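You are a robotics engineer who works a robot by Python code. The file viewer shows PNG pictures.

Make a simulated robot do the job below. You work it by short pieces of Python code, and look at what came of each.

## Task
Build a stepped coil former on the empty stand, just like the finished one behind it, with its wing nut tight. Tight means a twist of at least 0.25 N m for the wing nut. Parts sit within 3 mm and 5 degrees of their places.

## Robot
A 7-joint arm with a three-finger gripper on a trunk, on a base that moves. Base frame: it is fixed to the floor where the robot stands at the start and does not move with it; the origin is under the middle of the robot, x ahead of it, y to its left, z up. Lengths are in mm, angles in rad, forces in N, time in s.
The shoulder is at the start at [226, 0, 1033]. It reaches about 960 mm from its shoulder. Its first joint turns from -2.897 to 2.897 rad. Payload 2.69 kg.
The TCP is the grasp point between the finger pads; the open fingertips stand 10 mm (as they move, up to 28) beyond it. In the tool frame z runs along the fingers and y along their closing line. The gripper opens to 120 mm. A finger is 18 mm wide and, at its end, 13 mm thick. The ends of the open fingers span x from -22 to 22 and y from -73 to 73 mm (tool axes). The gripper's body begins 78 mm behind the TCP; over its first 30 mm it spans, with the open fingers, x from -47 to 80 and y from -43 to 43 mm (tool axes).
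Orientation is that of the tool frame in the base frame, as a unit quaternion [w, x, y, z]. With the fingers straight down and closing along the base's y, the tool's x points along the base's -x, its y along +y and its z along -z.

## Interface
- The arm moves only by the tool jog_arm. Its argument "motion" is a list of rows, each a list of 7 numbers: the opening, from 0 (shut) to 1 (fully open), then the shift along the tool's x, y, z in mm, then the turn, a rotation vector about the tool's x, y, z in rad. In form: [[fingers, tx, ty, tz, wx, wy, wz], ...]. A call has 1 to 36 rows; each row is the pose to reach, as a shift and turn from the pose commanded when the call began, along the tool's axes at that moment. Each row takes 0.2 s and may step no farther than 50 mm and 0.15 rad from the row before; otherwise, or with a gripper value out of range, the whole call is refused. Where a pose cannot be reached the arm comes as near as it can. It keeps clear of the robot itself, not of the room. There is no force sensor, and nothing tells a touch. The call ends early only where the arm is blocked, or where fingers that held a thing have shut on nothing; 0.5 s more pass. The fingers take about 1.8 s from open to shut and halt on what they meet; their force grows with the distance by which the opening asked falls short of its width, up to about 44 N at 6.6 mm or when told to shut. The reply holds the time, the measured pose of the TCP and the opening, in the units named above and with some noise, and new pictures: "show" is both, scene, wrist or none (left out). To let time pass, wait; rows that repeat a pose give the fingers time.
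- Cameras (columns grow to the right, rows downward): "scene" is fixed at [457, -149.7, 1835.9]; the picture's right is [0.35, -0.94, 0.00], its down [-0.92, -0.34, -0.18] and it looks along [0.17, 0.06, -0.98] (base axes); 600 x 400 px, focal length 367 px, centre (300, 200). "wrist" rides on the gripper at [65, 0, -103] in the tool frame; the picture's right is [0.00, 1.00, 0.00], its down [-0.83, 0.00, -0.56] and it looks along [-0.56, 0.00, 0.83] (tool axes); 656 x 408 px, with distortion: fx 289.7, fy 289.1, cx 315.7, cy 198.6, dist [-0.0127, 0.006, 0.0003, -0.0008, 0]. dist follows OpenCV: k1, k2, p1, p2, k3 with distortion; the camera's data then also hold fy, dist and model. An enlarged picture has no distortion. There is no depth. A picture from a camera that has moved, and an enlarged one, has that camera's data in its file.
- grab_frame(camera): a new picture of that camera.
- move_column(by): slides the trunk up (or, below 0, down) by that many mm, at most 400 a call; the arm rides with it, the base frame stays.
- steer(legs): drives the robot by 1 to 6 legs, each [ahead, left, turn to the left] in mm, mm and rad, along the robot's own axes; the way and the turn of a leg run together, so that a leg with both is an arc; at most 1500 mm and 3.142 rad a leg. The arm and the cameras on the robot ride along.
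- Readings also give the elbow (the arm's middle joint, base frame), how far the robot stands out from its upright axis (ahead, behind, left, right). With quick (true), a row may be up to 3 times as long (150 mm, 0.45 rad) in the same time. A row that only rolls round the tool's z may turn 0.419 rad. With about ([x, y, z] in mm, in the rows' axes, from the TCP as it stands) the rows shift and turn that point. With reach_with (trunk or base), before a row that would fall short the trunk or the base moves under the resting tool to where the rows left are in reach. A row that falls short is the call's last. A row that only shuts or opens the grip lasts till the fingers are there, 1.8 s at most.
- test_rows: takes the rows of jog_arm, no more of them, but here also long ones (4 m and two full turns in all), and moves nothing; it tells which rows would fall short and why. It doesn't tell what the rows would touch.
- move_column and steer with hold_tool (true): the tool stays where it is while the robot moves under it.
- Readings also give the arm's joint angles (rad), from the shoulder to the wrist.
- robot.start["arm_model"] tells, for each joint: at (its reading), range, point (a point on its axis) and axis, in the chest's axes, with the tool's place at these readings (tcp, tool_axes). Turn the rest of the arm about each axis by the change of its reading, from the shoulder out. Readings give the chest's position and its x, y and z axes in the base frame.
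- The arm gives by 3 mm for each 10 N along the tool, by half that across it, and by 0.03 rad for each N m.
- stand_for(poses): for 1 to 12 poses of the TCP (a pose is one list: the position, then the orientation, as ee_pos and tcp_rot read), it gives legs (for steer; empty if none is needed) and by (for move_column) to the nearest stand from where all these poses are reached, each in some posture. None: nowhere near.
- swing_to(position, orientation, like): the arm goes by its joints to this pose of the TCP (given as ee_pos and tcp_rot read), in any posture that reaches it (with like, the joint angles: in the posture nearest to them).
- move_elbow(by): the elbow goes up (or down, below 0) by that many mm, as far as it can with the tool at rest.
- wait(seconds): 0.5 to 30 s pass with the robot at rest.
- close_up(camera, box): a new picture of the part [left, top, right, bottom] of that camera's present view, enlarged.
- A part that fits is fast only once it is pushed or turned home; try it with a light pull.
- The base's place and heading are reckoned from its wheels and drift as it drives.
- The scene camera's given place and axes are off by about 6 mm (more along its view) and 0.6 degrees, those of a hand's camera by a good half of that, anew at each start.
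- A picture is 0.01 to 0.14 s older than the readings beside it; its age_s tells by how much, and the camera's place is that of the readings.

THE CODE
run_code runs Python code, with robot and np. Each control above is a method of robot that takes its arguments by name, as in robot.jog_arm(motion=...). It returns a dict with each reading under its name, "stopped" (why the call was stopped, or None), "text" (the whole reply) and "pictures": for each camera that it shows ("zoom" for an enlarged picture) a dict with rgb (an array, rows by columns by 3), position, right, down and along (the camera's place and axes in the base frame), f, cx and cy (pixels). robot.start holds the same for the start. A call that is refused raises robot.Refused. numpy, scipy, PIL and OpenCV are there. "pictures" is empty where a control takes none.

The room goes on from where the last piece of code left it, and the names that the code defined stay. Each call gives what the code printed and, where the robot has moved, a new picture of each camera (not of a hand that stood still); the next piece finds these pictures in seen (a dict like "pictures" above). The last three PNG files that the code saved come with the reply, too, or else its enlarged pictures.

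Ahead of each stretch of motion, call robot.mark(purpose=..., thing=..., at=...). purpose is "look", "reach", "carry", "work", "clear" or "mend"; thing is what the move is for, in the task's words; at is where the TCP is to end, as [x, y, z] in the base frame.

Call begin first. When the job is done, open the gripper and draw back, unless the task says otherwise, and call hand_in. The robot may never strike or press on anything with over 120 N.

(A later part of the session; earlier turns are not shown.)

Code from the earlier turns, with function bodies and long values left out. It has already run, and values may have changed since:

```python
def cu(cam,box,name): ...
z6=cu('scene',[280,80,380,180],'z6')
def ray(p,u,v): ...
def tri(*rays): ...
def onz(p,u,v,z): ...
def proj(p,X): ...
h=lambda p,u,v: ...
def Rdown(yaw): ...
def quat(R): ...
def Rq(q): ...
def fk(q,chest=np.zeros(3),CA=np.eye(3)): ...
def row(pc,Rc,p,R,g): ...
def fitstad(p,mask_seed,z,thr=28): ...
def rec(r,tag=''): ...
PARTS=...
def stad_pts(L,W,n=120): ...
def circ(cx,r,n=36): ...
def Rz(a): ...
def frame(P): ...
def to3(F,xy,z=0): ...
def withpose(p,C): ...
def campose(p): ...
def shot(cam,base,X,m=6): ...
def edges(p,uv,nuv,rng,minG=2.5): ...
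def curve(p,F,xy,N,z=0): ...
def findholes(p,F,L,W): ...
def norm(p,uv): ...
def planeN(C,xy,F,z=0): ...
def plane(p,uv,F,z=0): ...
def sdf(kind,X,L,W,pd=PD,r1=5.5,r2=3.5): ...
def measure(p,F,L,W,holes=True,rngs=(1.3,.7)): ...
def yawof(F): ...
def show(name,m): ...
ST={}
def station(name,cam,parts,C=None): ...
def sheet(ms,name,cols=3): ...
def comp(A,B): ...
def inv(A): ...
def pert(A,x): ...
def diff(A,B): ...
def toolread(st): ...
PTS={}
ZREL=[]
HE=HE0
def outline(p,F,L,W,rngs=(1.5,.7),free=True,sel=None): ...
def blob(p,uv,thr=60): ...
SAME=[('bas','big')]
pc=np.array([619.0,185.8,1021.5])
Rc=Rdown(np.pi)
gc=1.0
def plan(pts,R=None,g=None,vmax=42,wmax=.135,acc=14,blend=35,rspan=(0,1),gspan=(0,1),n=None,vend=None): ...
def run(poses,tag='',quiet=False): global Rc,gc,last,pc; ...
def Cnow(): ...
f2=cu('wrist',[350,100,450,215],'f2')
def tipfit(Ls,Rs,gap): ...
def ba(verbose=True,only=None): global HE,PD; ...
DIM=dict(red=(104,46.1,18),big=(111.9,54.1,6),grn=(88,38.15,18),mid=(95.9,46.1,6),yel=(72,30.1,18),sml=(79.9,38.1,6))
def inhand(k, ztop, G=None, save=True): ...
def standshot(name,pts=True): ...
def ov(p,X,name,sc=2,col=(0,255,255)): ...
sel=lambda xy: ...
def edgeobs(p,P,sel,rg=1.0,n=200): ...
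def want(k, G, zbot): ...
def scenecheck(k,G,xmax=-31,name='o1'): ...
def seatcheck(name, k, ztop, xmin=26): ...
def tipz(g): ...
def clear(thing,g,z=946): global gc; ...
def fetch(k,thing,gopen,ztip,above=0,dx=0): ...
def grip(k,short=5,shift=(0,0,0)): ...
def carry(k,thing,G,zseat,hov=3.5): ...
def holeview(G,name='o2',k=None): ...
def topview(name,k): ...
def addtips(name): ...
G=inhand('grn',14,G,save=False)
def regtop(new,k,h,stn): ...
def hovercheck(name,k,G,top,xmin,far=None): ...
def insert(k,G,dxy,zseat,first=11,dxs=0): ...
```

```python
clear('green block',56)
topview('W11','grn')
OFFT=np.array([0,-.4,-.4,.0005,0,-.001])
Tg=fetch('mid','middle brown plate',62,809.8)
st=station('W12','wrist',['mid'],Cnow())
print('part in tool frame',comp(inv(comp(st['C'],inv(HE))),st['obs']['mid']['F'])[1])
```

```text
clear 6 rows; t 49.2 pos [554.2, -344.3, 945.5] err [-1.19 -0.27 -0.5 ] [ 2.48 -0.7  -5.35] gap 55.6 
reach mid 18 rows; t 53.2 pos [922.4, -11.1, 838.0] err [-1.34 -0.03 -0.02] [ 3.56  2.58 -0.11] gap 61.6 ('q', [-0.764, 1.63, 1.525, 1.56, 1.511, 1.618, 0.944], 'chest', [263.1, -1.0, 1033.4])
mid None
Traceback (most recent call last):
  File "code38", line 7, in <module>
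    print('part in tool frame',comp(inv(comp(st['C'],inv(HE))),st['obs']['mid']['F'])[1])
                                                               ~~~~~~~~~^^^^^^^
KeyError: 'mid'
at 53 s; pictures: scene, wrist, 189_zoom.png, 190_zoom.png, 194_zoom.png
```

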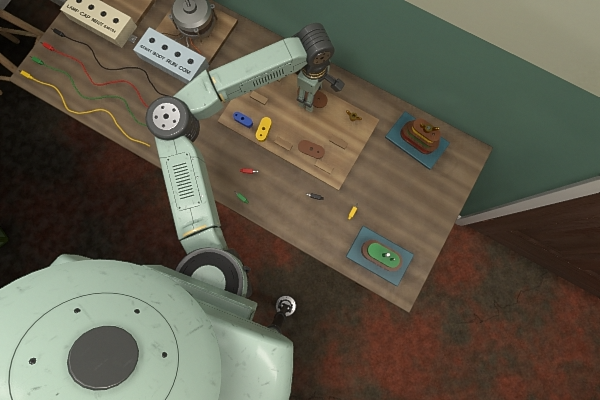

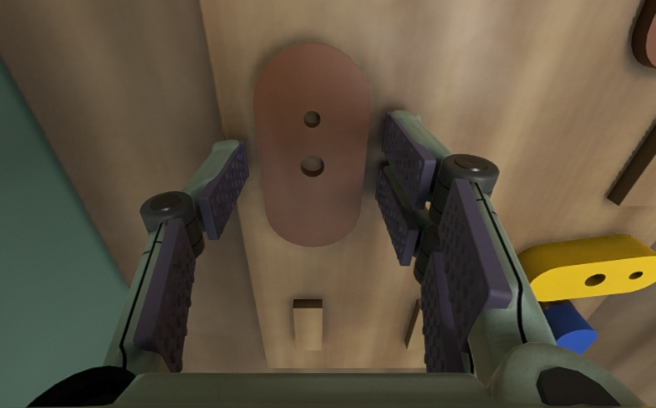

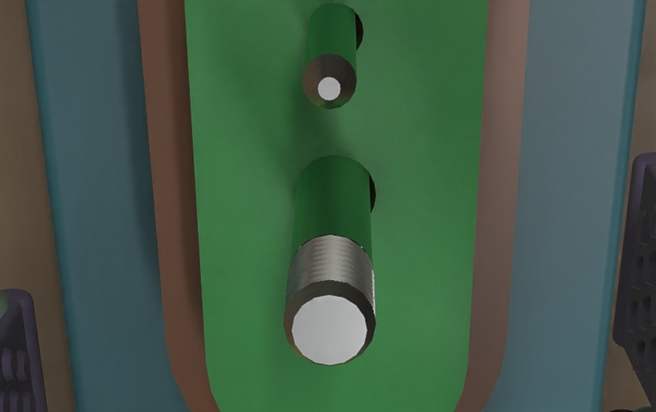

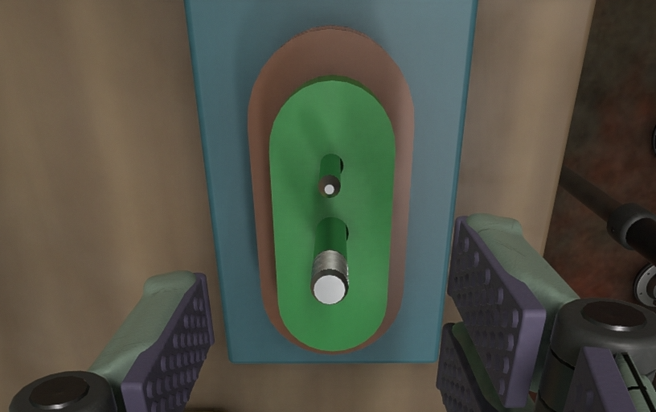

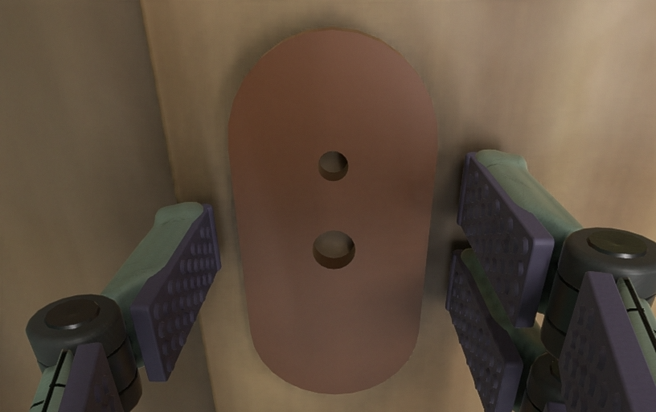

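```python
addtips('W11')
grip('mid')
G=inhand('mid',18.3,(np.diag([1.,-1,-1]),np.array([.7,-.3,18.3])))
```

```text
tip radii 35.922531628339996 11.340070282773887
grip mid 1 rows; t 54.2 pos [923.6, -11.3, 838.9] err [-0.14 -0.23  0.88] [ 3.56  2.58 -0.11] gap 45.6 
in hand mid [ 0.02 -0.26 18.33] rot deg [ 0.18 -0.12  0.06] rms 0.061 158 160
at 54 s; pictures: scene, wrist, ih.png
```

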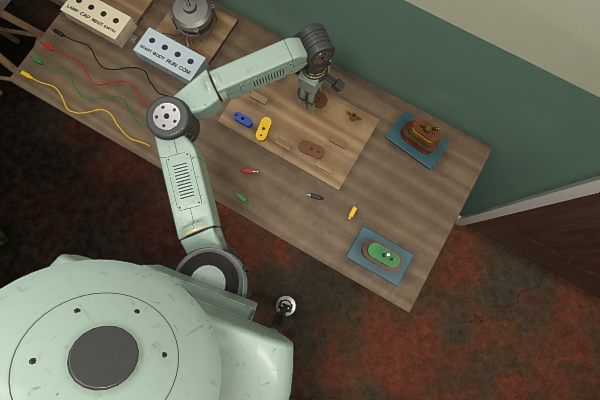

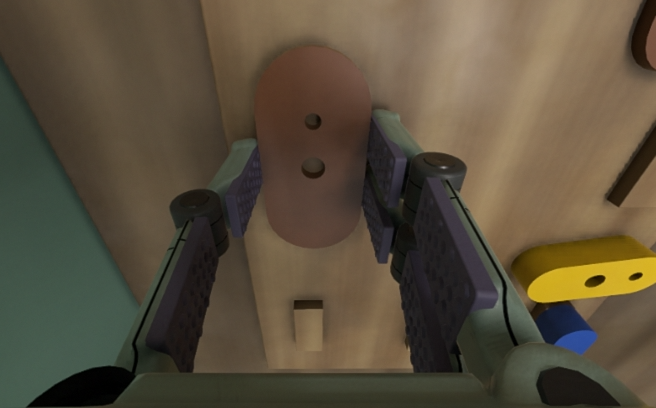

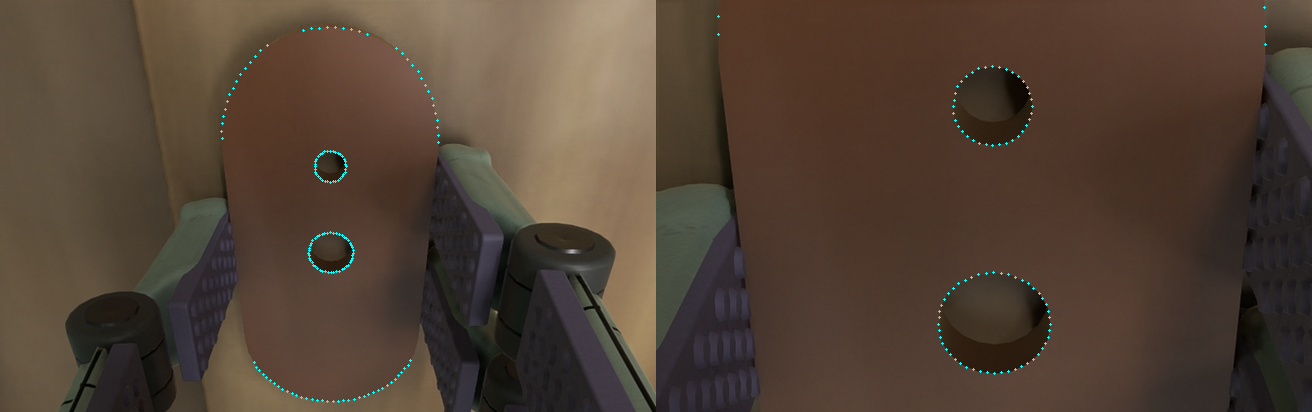

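```python
ba(only=['stud','W11'])
OFF=np.array([-1.2,-.45,.6,.001,0,-.001])
carry('mid','middle brown plate',G,42)
G=inhand('mid',18,G,save=False)
ph=holeview(G)
```

```text
cost 326.2 HE [-5.68  1.08  7.49] [0.94 4.39 2.7 ] sd [1.04 0.94 0.98] PD [21.01  5.28  3.39]
stud [ 554.36 -344.49  906.37] [0.36 0.38 0.44]
W11 vis-read [ 0.07 -0.23  0.51] [-0.31  0.24  1.07] vis-cmd [-1.12 -0.5   0.01] [ 2.17 -0.47 -4.27]
carry mid 20 rows; t 58.7 pos [556.2, -343.4, 933.6] err [ 0.83  0.55 -0.  ] [-2.81 -0.17  0.98] gap 45.6 ('q', [-0.072, 1.913, 1.368, 2.114, 1.176, 1.553, -0.342], 'chest', [263.1, -1.0, 1033.4])
in hand mid [ 0.04 -0.27 18.35] rot deg [ 0.22 -0.11  0.07] rms 0.057 165 165
at 59 s; pictures: scene, wrist, o2.png
```

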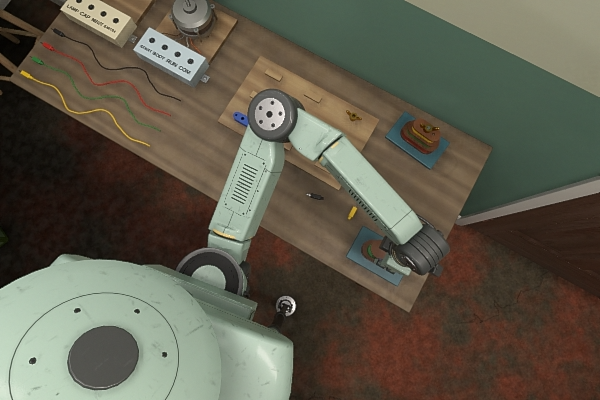

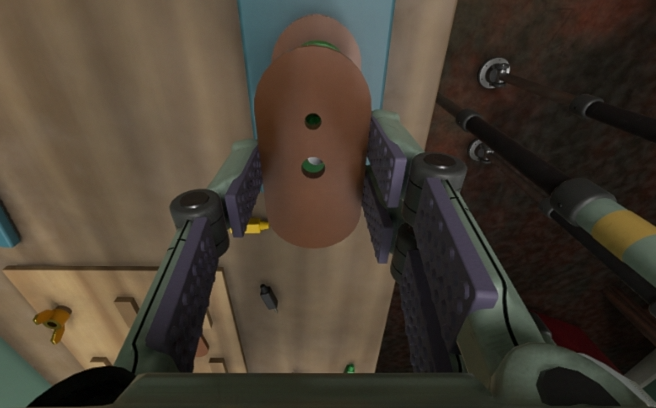

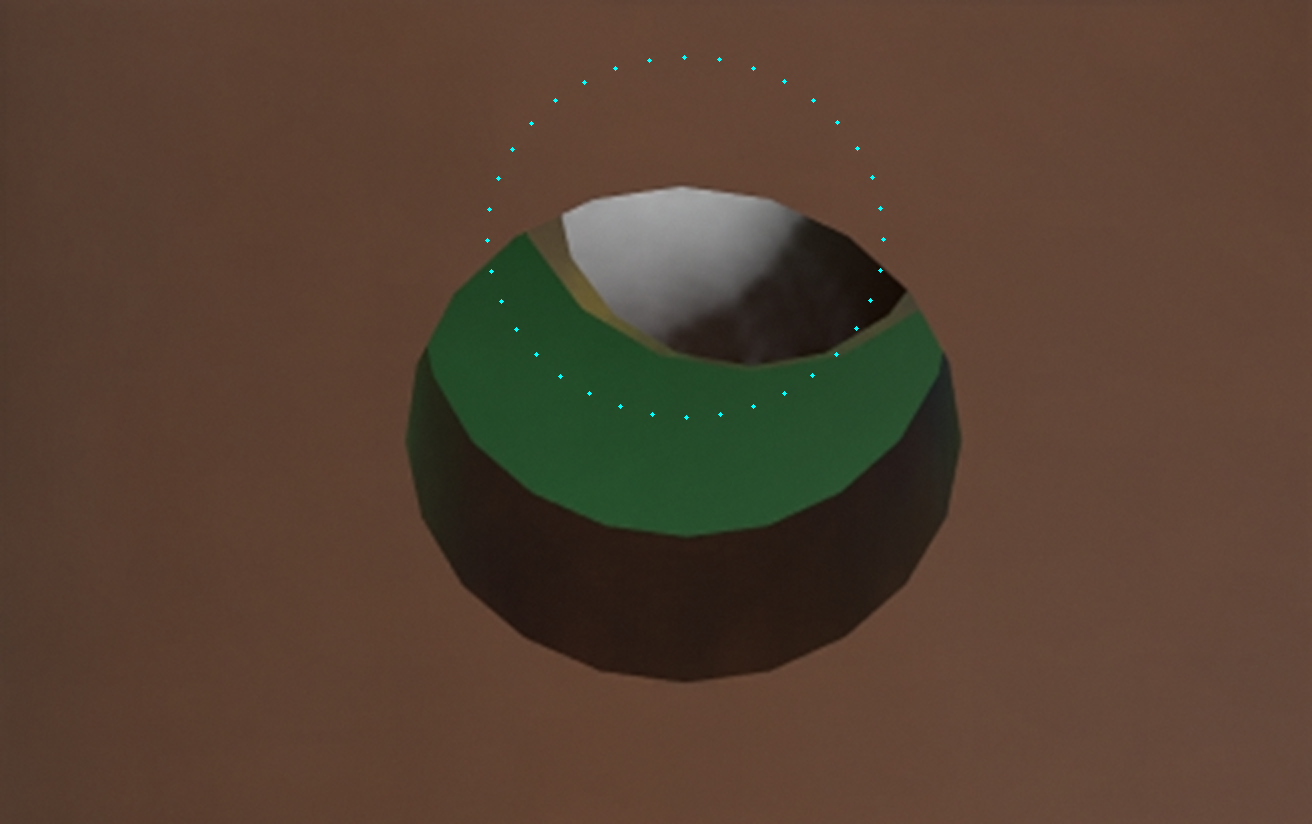

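```python
ok=insert('mid',G,(-1.45,-.85),42,first=10,dxs=.6)
seatcheck('o1','mid',48)
```

```text
enter 4 rows; t 59.7 pos [553.7, -345.4, 924.5] err [-0.22 -0.6   0.9 ] [-4.32 -1.46  2.51] gap 45.6 
in hand mid [ 0.01 -0.27 18.47] rot deg [ 0.2  -0.23  0.05] rms 0.061 159 163
held back by 0.78
seat 7 rows; t 61.3 pos [554.5, -344.2, 884.7] err [-0.02  0.6   0.98] [-3.04 -2.99 -1.83] gap 45.6
at 61 s; pictures: scene, wrist, o1.png
```

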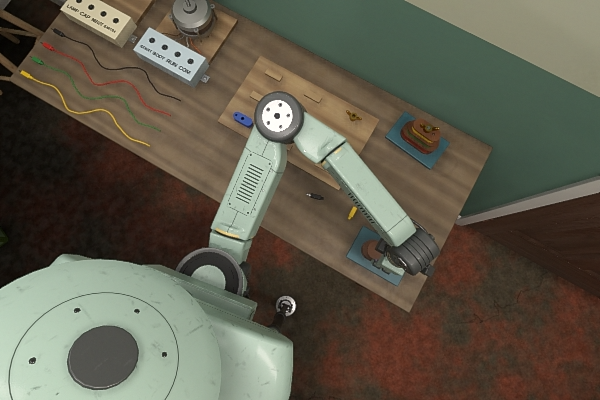

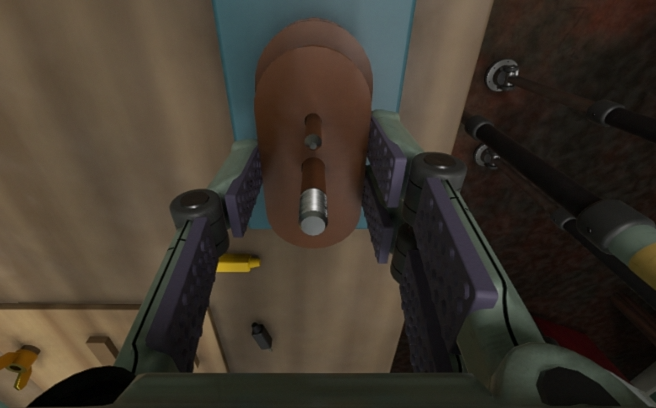

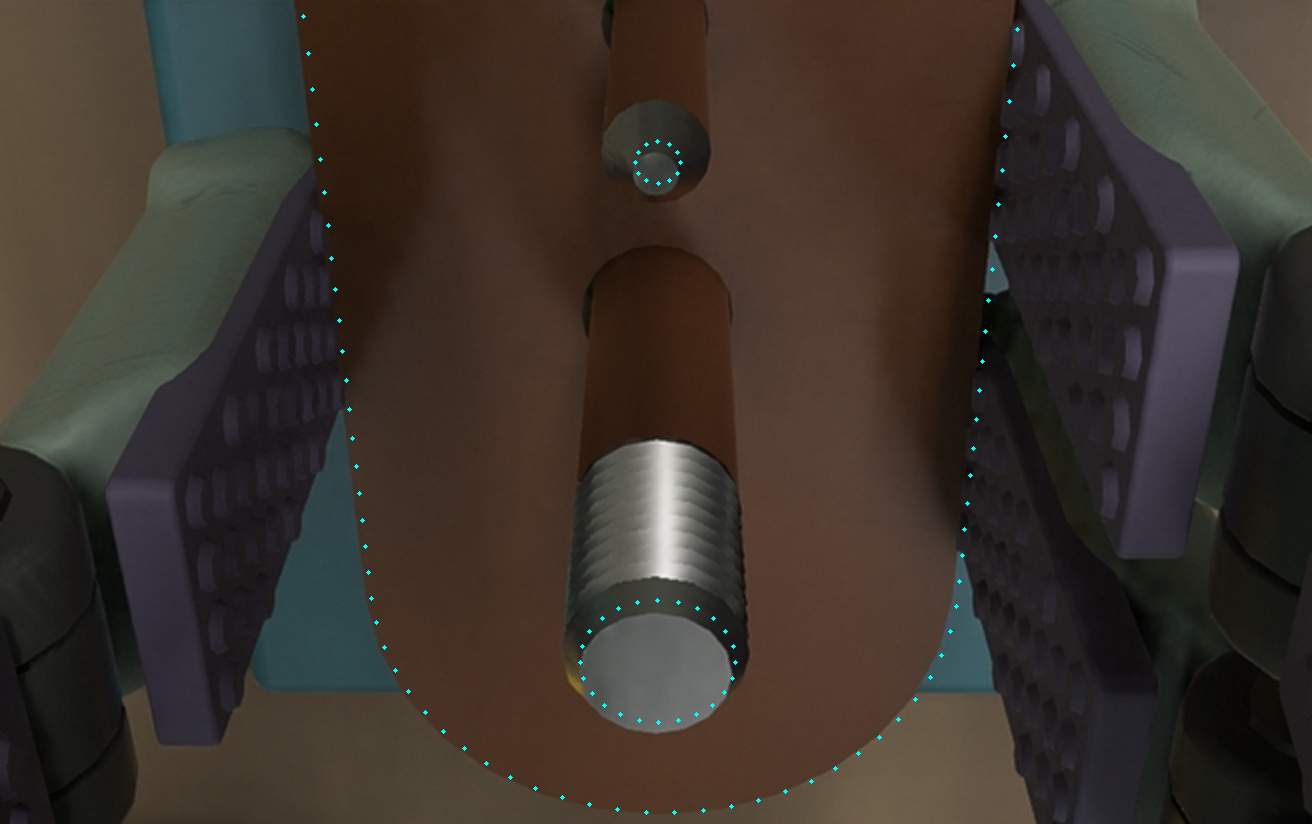

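```python
for uv in [(812,104),(830,165),(940,275),(1060,390)]:
    d=HE[0]@np.r_[norm(f2,np.array(uv)/2),1];X=HE[1]+d*(20-HE[1][0])/d[0];print('finger back: thick',round(X[1]-32,1),'above tip',round(26.35-X[2],1))
clear('middle brown plate',60)
topview('W13','mid')
OFFT=np.array([.2,-.3,-.2,.0005,0,0])
Tg=fetch('yel','yellow block',39,810.5,above=27)
st=station('W14','wrist',['yel','blu'],Cnow())
for k in st['obs']: print(k,'in tool frame',comp(inv(comp(st['C'],inv(HE))),st['obs'][k]['F'])[1])
```

```text
finger back: thick 15.7 above tip -4.7
finger back: thick 13.2 above tip 6.6
finger back: thick 13.6 above tip 23.2
finger back: thick 14.0 above tip 36.9
clear 6 rows; t 63.3 pos [554.2, -344.5, 945.5] err [-0.32  0.3  -0.5 ] [-3.04 -3.   -3.12] gap 60.1 
reach yel 17 rows; t 67.1 pos [777.9, 84.0, 866.0] err [-0.8  -1.18  0.41] [-3.52  3.98 -1.76] gap 40.4 ('q', [-1.248, 1.672, 1.445, 2.066, 1.417, 1.632, 2.299], 'chest', [263.1, -1.0, 1034.1])
yel None
blu None
at 67 s; pictures: scene, wrist, 224_zoom.png, 228_zoom.png, 229_zoom.png
```

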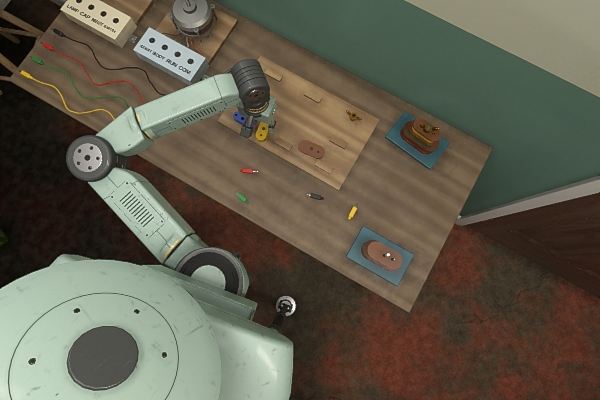

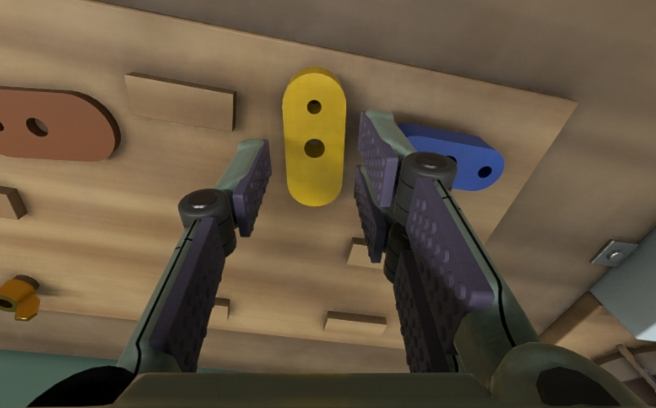

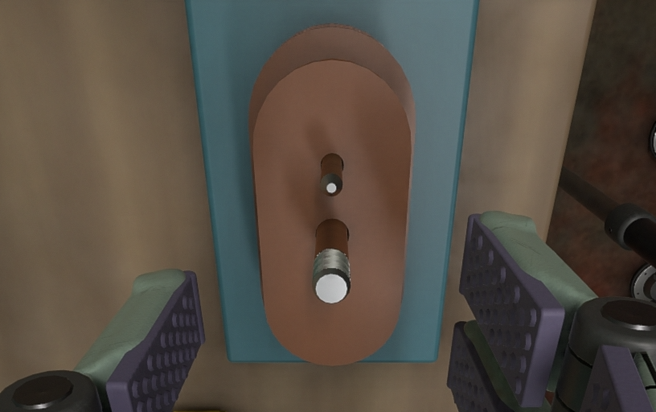

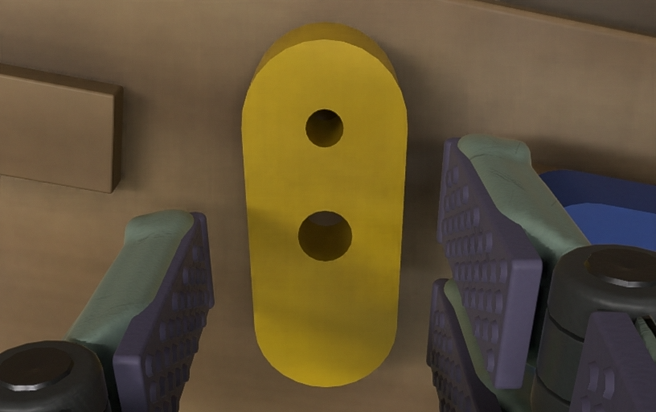

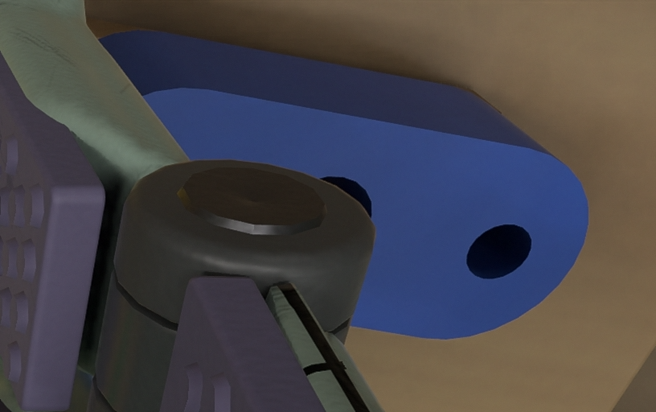

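```python
def remeasure(name,k):
    st=ST[name];base=withpose(st['base'],st['C']);P=PARTS[k]
    p=shot('wrist',base,to3(frame(P),stad_pts(P[4]+10,P[5]+10,24)[0]),3)
    m=measure(p,frame(P),P[4],P[5],holes=False,rngs=(1.8,1,.6));show(k,m);st['obs'][k]=m;return m
m=remeasure('W14','yel');addtips('W13')
ba(only=['yel','blu','W13','W14','stud'])
T=comp(ST['W14']['C'],inv(HE))
Fy=comp(inv(T),frame(PARTS['yel']));Fb_=comp(inv(T),frame(PARTS['blu']))
print('yellow centre',Fy[1],'blue nearest y',to3(Fb_,stad_pts(60,24.1,200)[0])[:,1].min())
sheet([m],'sh',1)
```

```text
yel (array([778.77,  84.03, 823.93]), np.float64(-179.4), array([72.24, 30.21, 21.08,  5.31,  3.41]), np.float64(0.031), 184)
tip radii 35.82937022861591 11.227230955528665
cost 343.1 HE [-5.61  1.32  7.49] [0.92 4.39 2.84] sd [1.03 0.91 0.94] PD [21.01  5.29  3.39]
yel [778.65  84.78 824.02] -179.34 [72.01 30.13] [0.26 0.26 0.25]
blu [783.28 150.2  832.07] 80.08 [59.94 24.15] [0.27 0.27 0.25]
stud [ 554.07 -344.51  906.37] [0.31 0.34 0.43]
W13 vis-read [ 0.45 -0.2   0.37] [ 0.5  -0.4   1.59] vis-cmd [ 0.13  0.1  -0.13] [-2.53 -3.4  -1.54]
W14 vis-read [ 0.13  0.5  -0.31] [ 0.28 -0.01  1.18] vis-cmd [-0.67 -0.68  0.1 ] [-3.24  3.96 -0.58]
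yellow centre [-0.79  0.43 41.67] blue nearest y 36.067872962215404
at 67 s; pictures: sh.png
```

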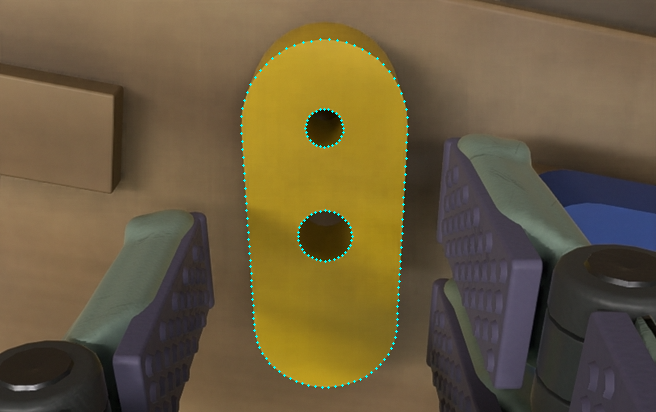

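```python
tgt=pc+[.4,-.7,-27.4]
ps=plan([pc+[.4,-.7,-4],tgt],vmax=12,acc=6,blend=2)
ps.append((tgt+[0,.7,0],Rc,25/120))
run(ps,'grip yel',True)
G=inhand('yel',14.3,(np.diag([1.,-1,-1]),np.array([-.3,-.1,14.3])))
```

```text
grip yel 6 rows; t 69.4 pos [779.1, 85.8, 838.8] err [-0.    0.62  0.61] [-1.49 -2.01  0.24] gap 30.0 
in hand yel [ 0.32 -0.08 14.42] rot deg [-0.23  0.06  0.03] rms 0.036 147 147
at 69 s; pictures: scene, wrist, ih.png
```

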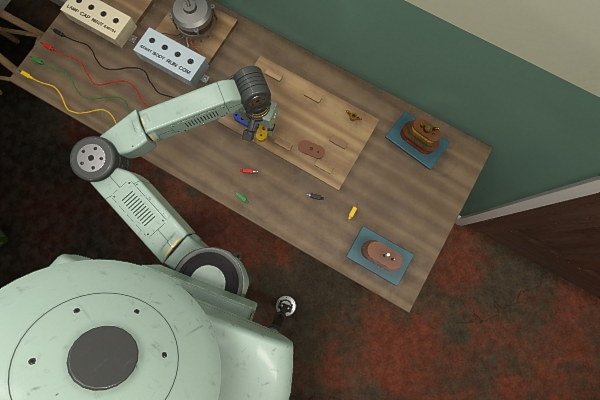

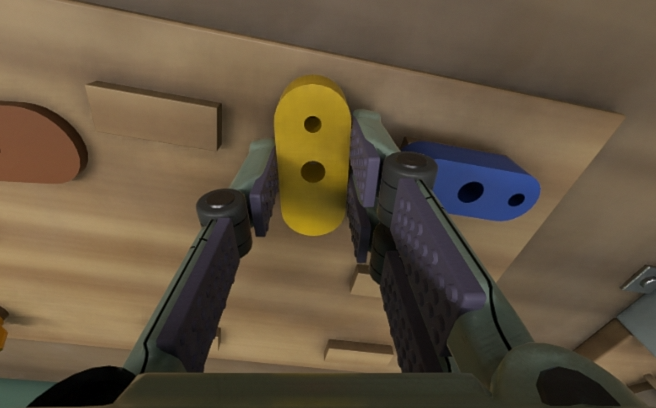

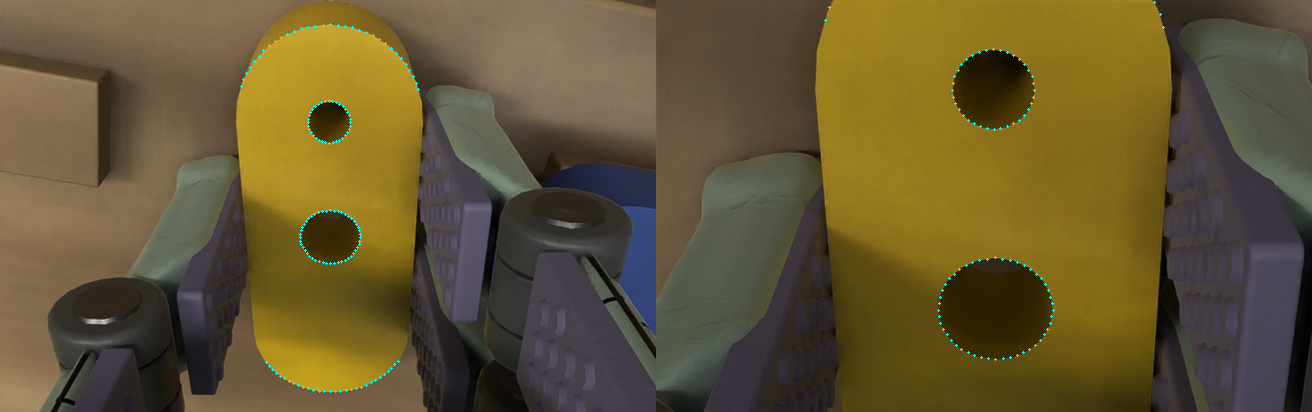

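```python
regtop('t2','mid',48,'W13')
SB=withpose(ST['S']['base'],ST['S']['C'])
OFF=np.array([-.8,-.3,.4,0,0,-.001])
Tw=pert(want('yel',G,PTS['stud'][2]+3.5),-OFF);Te=want('yel',G,PARTS['bas'][2]+48)
robot.mark(purpose='carry',thing='yellow block',at=[float(v) for v in Te[1]])
ps=plan([[pc[0],pc[1],925],Tw[1]+[0,0,36],Tw[1]+[0,0,1.5]],Tw[0],blend=[42,40],vmax=43,acc=10,rspan=(.08,.88));ps.append((Tw[1],Tw[0],gc))
run(ps,'carry yel')
G=inhand('yel',14,G,save=False)
e2=hovercheck('W15','yel',G,'t2',24)
e=scenecheck('yel',G,-29)
```

```text
t2 (array([ 553.87, -344.89,  866.19]), np.float64(-99.55), array([95.72, 46.04]), np.float64(0.068), 147)
carry yel 19 rows; t 73.5 pos [553.6, -345.3, 944.5] err [-1.19 -1.42  2.61] [-0.56  1.24  0.38] gap 30.0 ('q', [-0.049, 1.868, 1.323, 2.101, 1.192, 1.625, -0.367], 'chest', [263.1, -1.1, 1033.5])
in hand yel [ 0.26 -0.08 14.46] rot deg [-0.16 -0.01  0.01] rms 0.037 147 147
cost 361.1 HE [-5.59  1.32  7.49] [0.95 4.32 2.82] sd [1.02 0.9  0.93] PD [21.01  5.29  3.39]
t2 [ 553.85 -344.94  866.14] -99.54 [95.88 46.13] [0.32 0.32 0.31]
stud [ 554.06 -344.55  906.34] [0.31 0.34 0.42]
W15 vis-read [ 0.1   0.62 -0.53] [ 0.52 -0.17  0.84] vis-cmd [-1.09 -0.8   2.08] [-0.04  1.07  1.22]
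wrist: hole - stud [-0.27 -0.38  5.17] [ 0.91 -0.29  2.51]
scene: underside hole - stud [-0.65  0.17  4.6 ] rms 0.09 41 age 0.129 | by readings [-0.38 -1.01  5.7 ]
at 74 s; pictures: scene, wrist, sh.png, o1.png
```

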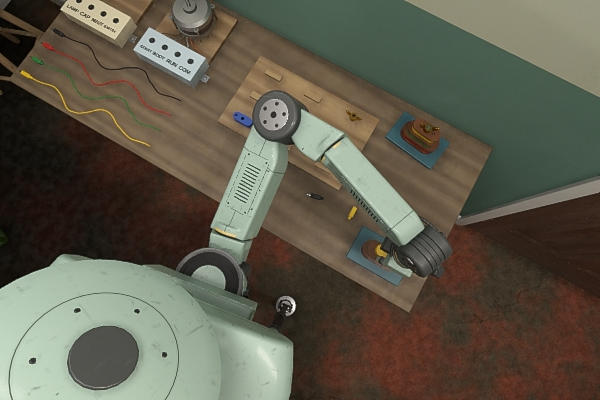

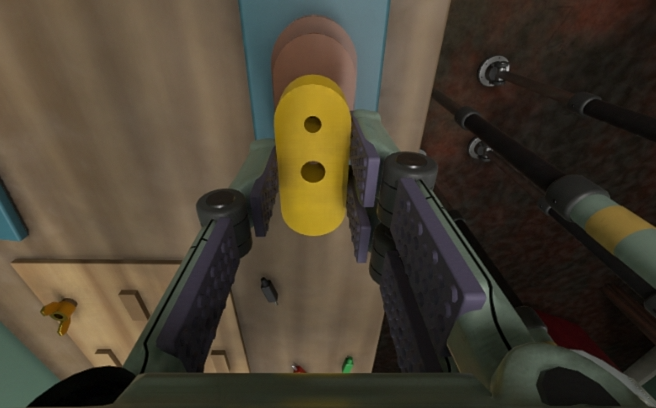

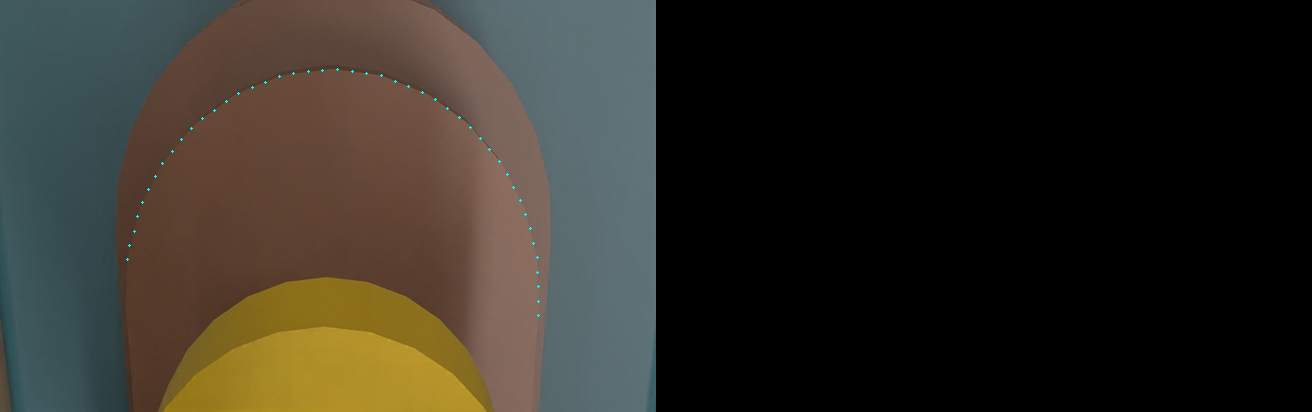

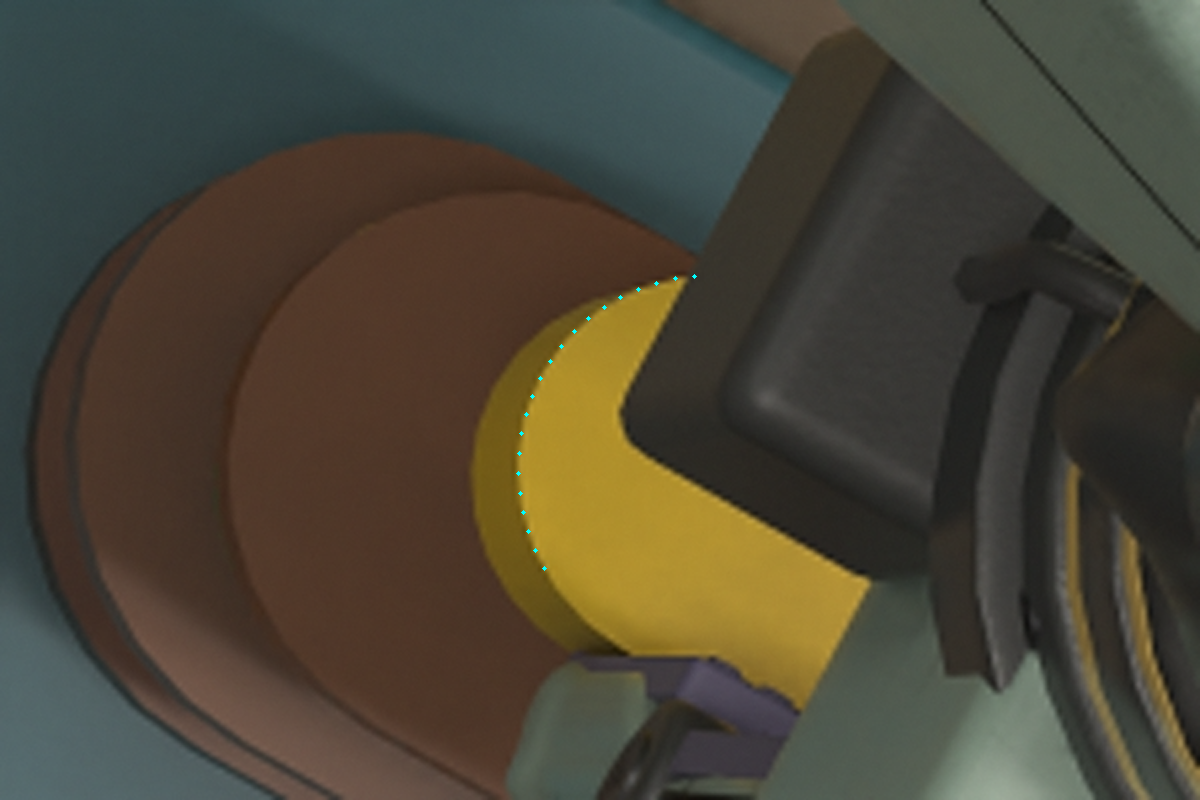

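```python
ok=insert('yel',G,(.35,.15),48,first=12)
seatcheck('o1','yel',66)
# room round the small plate: neighbouring rests, from the first scene picture
pz=withpose(z6,ST['S']['C']);P=PARTS['sml'];Ti=inv((Rdown(P[3]),np.array(P[:3])))
for nm,cs in dict(a=[(181,451),(303,520),(276,565),(153,495)],b=[(503,634),(628,704),(603,750),(477,680)],c=[(621,437),(745,506),(719,552),(595,482)]).items():
    print(nm,[tuple(np.round((Ti[0]@onz(pz,u/2,v/2,814)+Ti[1])[:2],1).tolist()) for u,v in cs])
print(PARTS['sml'])
```

```text
enter 4 rows; t 74.8 pos [554.8, -343.6, 931.0] err [-0.34  0.13  1.11] [ 0.73 -0.29  0.38] gap 30.0 
in hand yel [ 0.27 -0.09 14.46] rot deg [-0.22 -0.03  0.01] rms 0.04 146 146
held back by 1.1
seat 6 rows; t 76.4 pos [555.8, -342.7, 899.1] err [0.66 1.03 1.28] [-0.56  1.24  0.38] gap 30.0 
a [(-104.3, 4.5), (-53.5, 10.8), (-55.6, 30.0), (-106.8, 23.6)]
b [(29.1, 21.3), (79.9, 27.4), (78.2, 46.4), (27.2, 40.6)]
c [(39.4, -63.4), (90.3, -57.1), (88.3, -37.5), (37.4, -44.0)]
[np.float64(773.0565223889349), np.float64(-63.93524910086098), np.float64(812.0253452918089), np.float64(-1.622937243616189), np.float64(79.88397493933522), np.float64(38.09908764268819), 6]
at 76 s; pictures: scene, wrist, o1.png
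```

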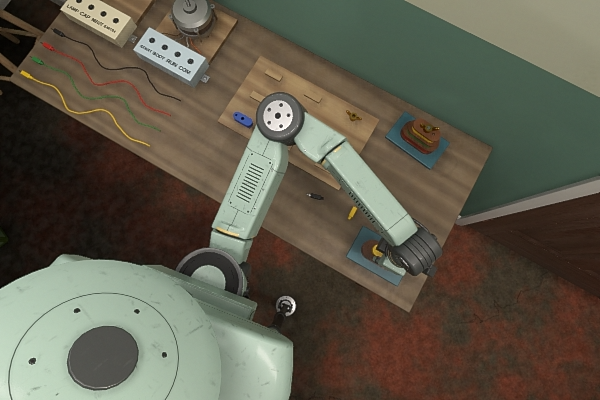

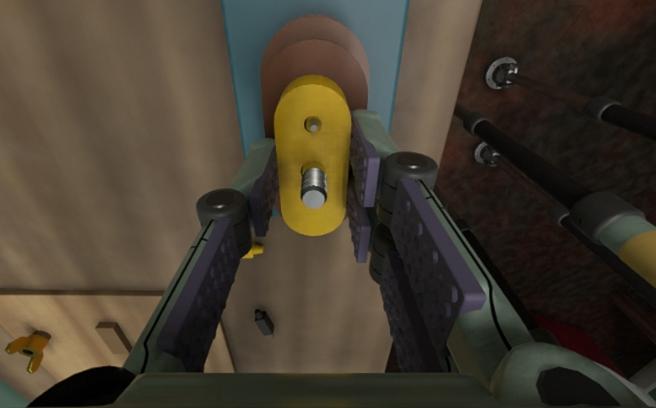

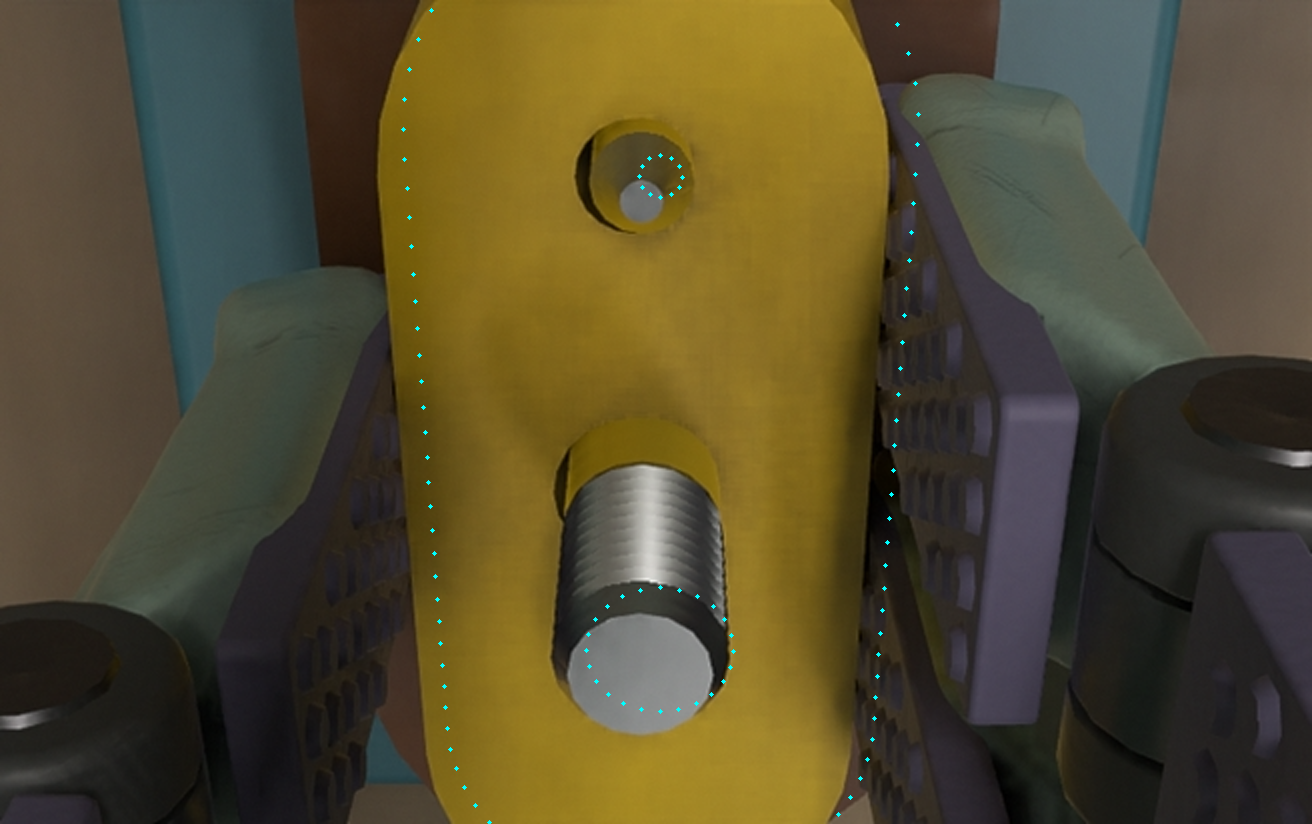

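```python
clear('yellow block',50)
topview('W16','yel')
OFFT=np.array([0,-.3,0,.0005,0,0])
Tg=fetch('sml','small brown plate',54,807.3,above=10,dx=-2)
st=station('W17','wrist',[],Cnow());m=remeasure('W17','sml');addtips('W16')
ba(only=['sml','W16','W17','stud'])
T=comp(ST['W17']['C'],inv(HE));print('in tool frame',comp(inv(T),frame(PARTS['sml']))[1])
sheet([m],'sh',1)
```

```text
clear 5 rows; t 78.3 pos [554.8, -344.5, 944.9] err [-0.34 -0.77 -1.1 ] [-0.56  1.24  0.38] gap 49.6 
reach sml 15 rows; t 81.8 pos [772.5, -61.3, 846.1] err [-0.66  0.34  0.8 ] [-0.95 -1.38  1.23] gap 52.6 ('q', [-0.913, 1.63, 1.473, 2.112, 1.47, 1.623, 0.415], 'chest', [263.1, -1.0, 1033.5])
sml (array([772.97, -63.13, 812.03]), np.float64(-93.0), array([80.8 , 38.44, 21.24,  5.35,  3.45]), np.float64(0.044), 180)
tip radii 35.93139154501889 11.617374563210365
cost 383.0 HE [-5.6   1.32  7.48] [1.14 4.42 2.79] sd [1.01 0.88 0.9 ] PD [21.01  5.29  3.39]
sml [772.99 -63.94 812.32] -92.97 [79.93 38.07] [0.25 0.25 0.25]
stud [ 554.06 -344.53  906.39] [0.3  0.33 0.41]
W16 vis-read [0.02 0.06 0.02] [0.32 0.07 1.08] vis-cmd [-0.32 -0.71 -1.08] [-0.24  1.31  1.46]
W17 vis-read [ 0.05 -0.2  -0.98] [-0.94 -0.05  0.52] vis-cmd [-0.61  0.14 -0.18] [-1.89 -1.42  1.75]
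in tool frame [ 2.34 -0.51 32.81]
at 82 s; pictures: scene, wrist, sh.png
```

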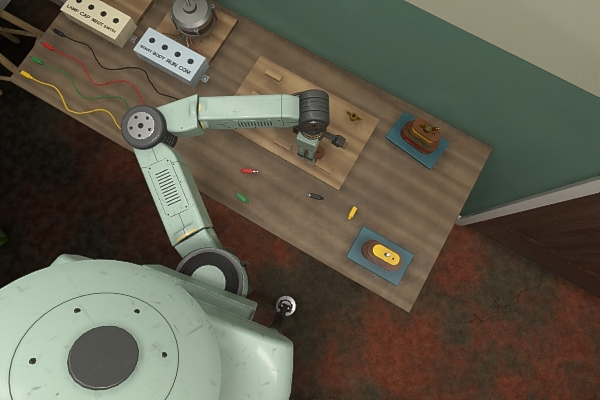

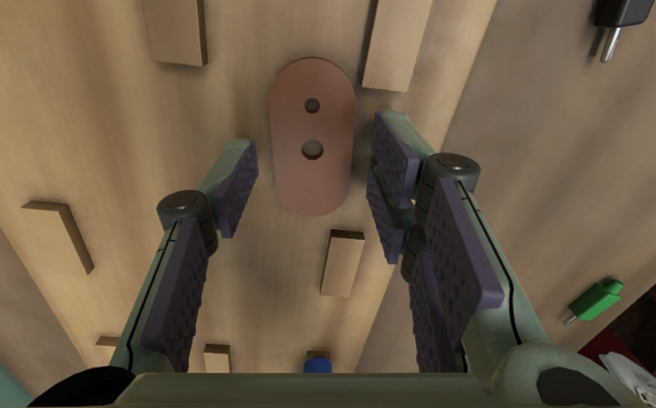

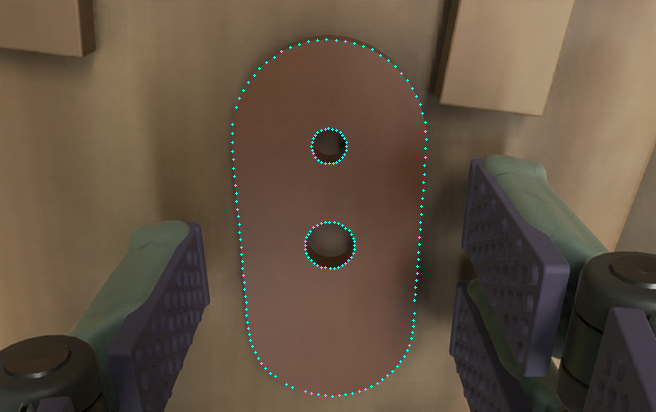

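```python
tgt=pc+[.3,0,-9.6]
ps=plan([tgt],vmax=5,acc=4);ps.append((tgt,Rc,33/120))
run(ps,'grip sml',True)
G=inhand('sml',23.2,(np.diag([1.,-1,-1]),np.array([2.3,-.1,23.2])))
```

```text
grip sml 5 rows; t 84.0 pos [773.1, -62.1, 836.6] err [-0.36 -0.46  0.9 ] [-0.95 -1.38  1.23] gap 38.0 
in hand sml [ 1.96 -0.05 24.29] rot deg [-0.21 -0.24  0.09] rms 0.039 154 154
at 84 s; pictures: scene, wrist, ih.png
```

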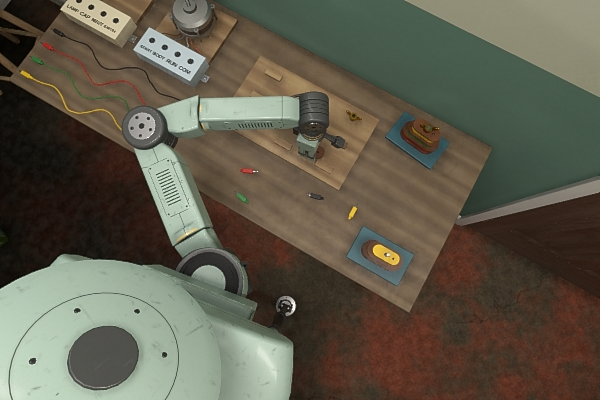

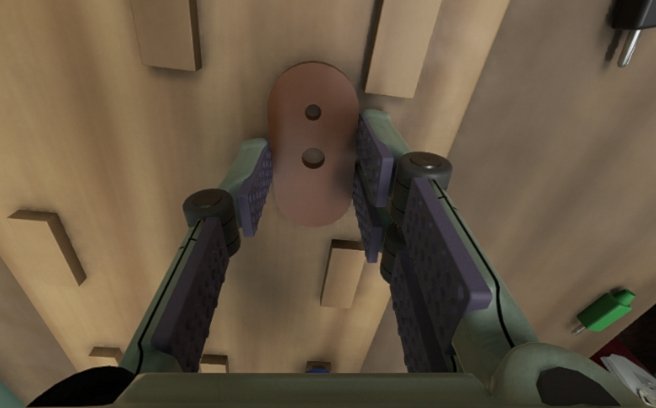

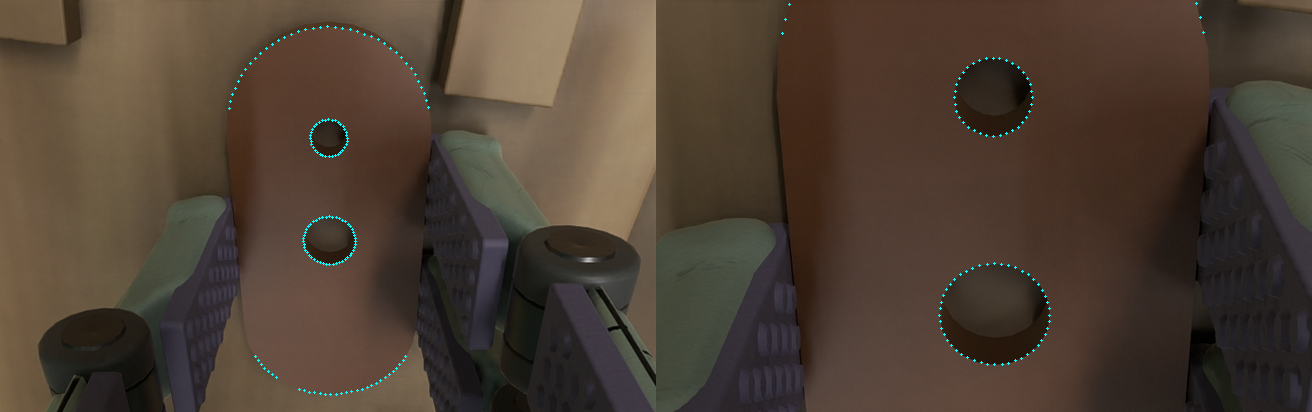

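```python
OFF=np.array([-.7,-.35,.7,0,0,0])
carry('sml','small brown plate',G,66)
G=inhand('sml',24,G,save=False)
e2=hovercheck('W18','sml',G,'t2',33)
ph=holeview(G)
```

```text
carry sml 16 rows; t 87.7 pos [553.0, -341.4, 939.8] err [-1.96  0.73  0.33] [-2.41  2.17 -2.5 ] gap 38.0 ('q', [-0.072, 1.902, 1.347, 2.119, 1.176, 1.574, -0.353], 'chest', [265.6, 0.1, 1032.5])
in hand sml [ 1.98 -0.05 24.28] rot deg [-0.18 -0.22  0.08] rms 0.053 151 152
cost 391.6 HE [-5.6   1.32  7.48] [1.15 4.44 2.78] sd [1.01 0.88 0.9 ] PD [21.01  5.29  3.39]
t2 [ 553.88 -344.93  866.16] -99.53 [95.87 46.11] [0.31 0.3  0.3 ]
stud [ 554.07 -344.53  906.38] [0.29 0.33 0.41]
W18 vis-read [ 0.13 -0.   -0.05] [-0.1   0.31  1.07] vis-cmd [-1.82  0.72  0.27] [-2.51  2.49 -1.44]
wrist: hole - stud [-1.21  0.97  3.1 ] [-3.03  1.99 -1.33]
at 88 s; pictures: scene, wrist, sh.png, o2.png
```

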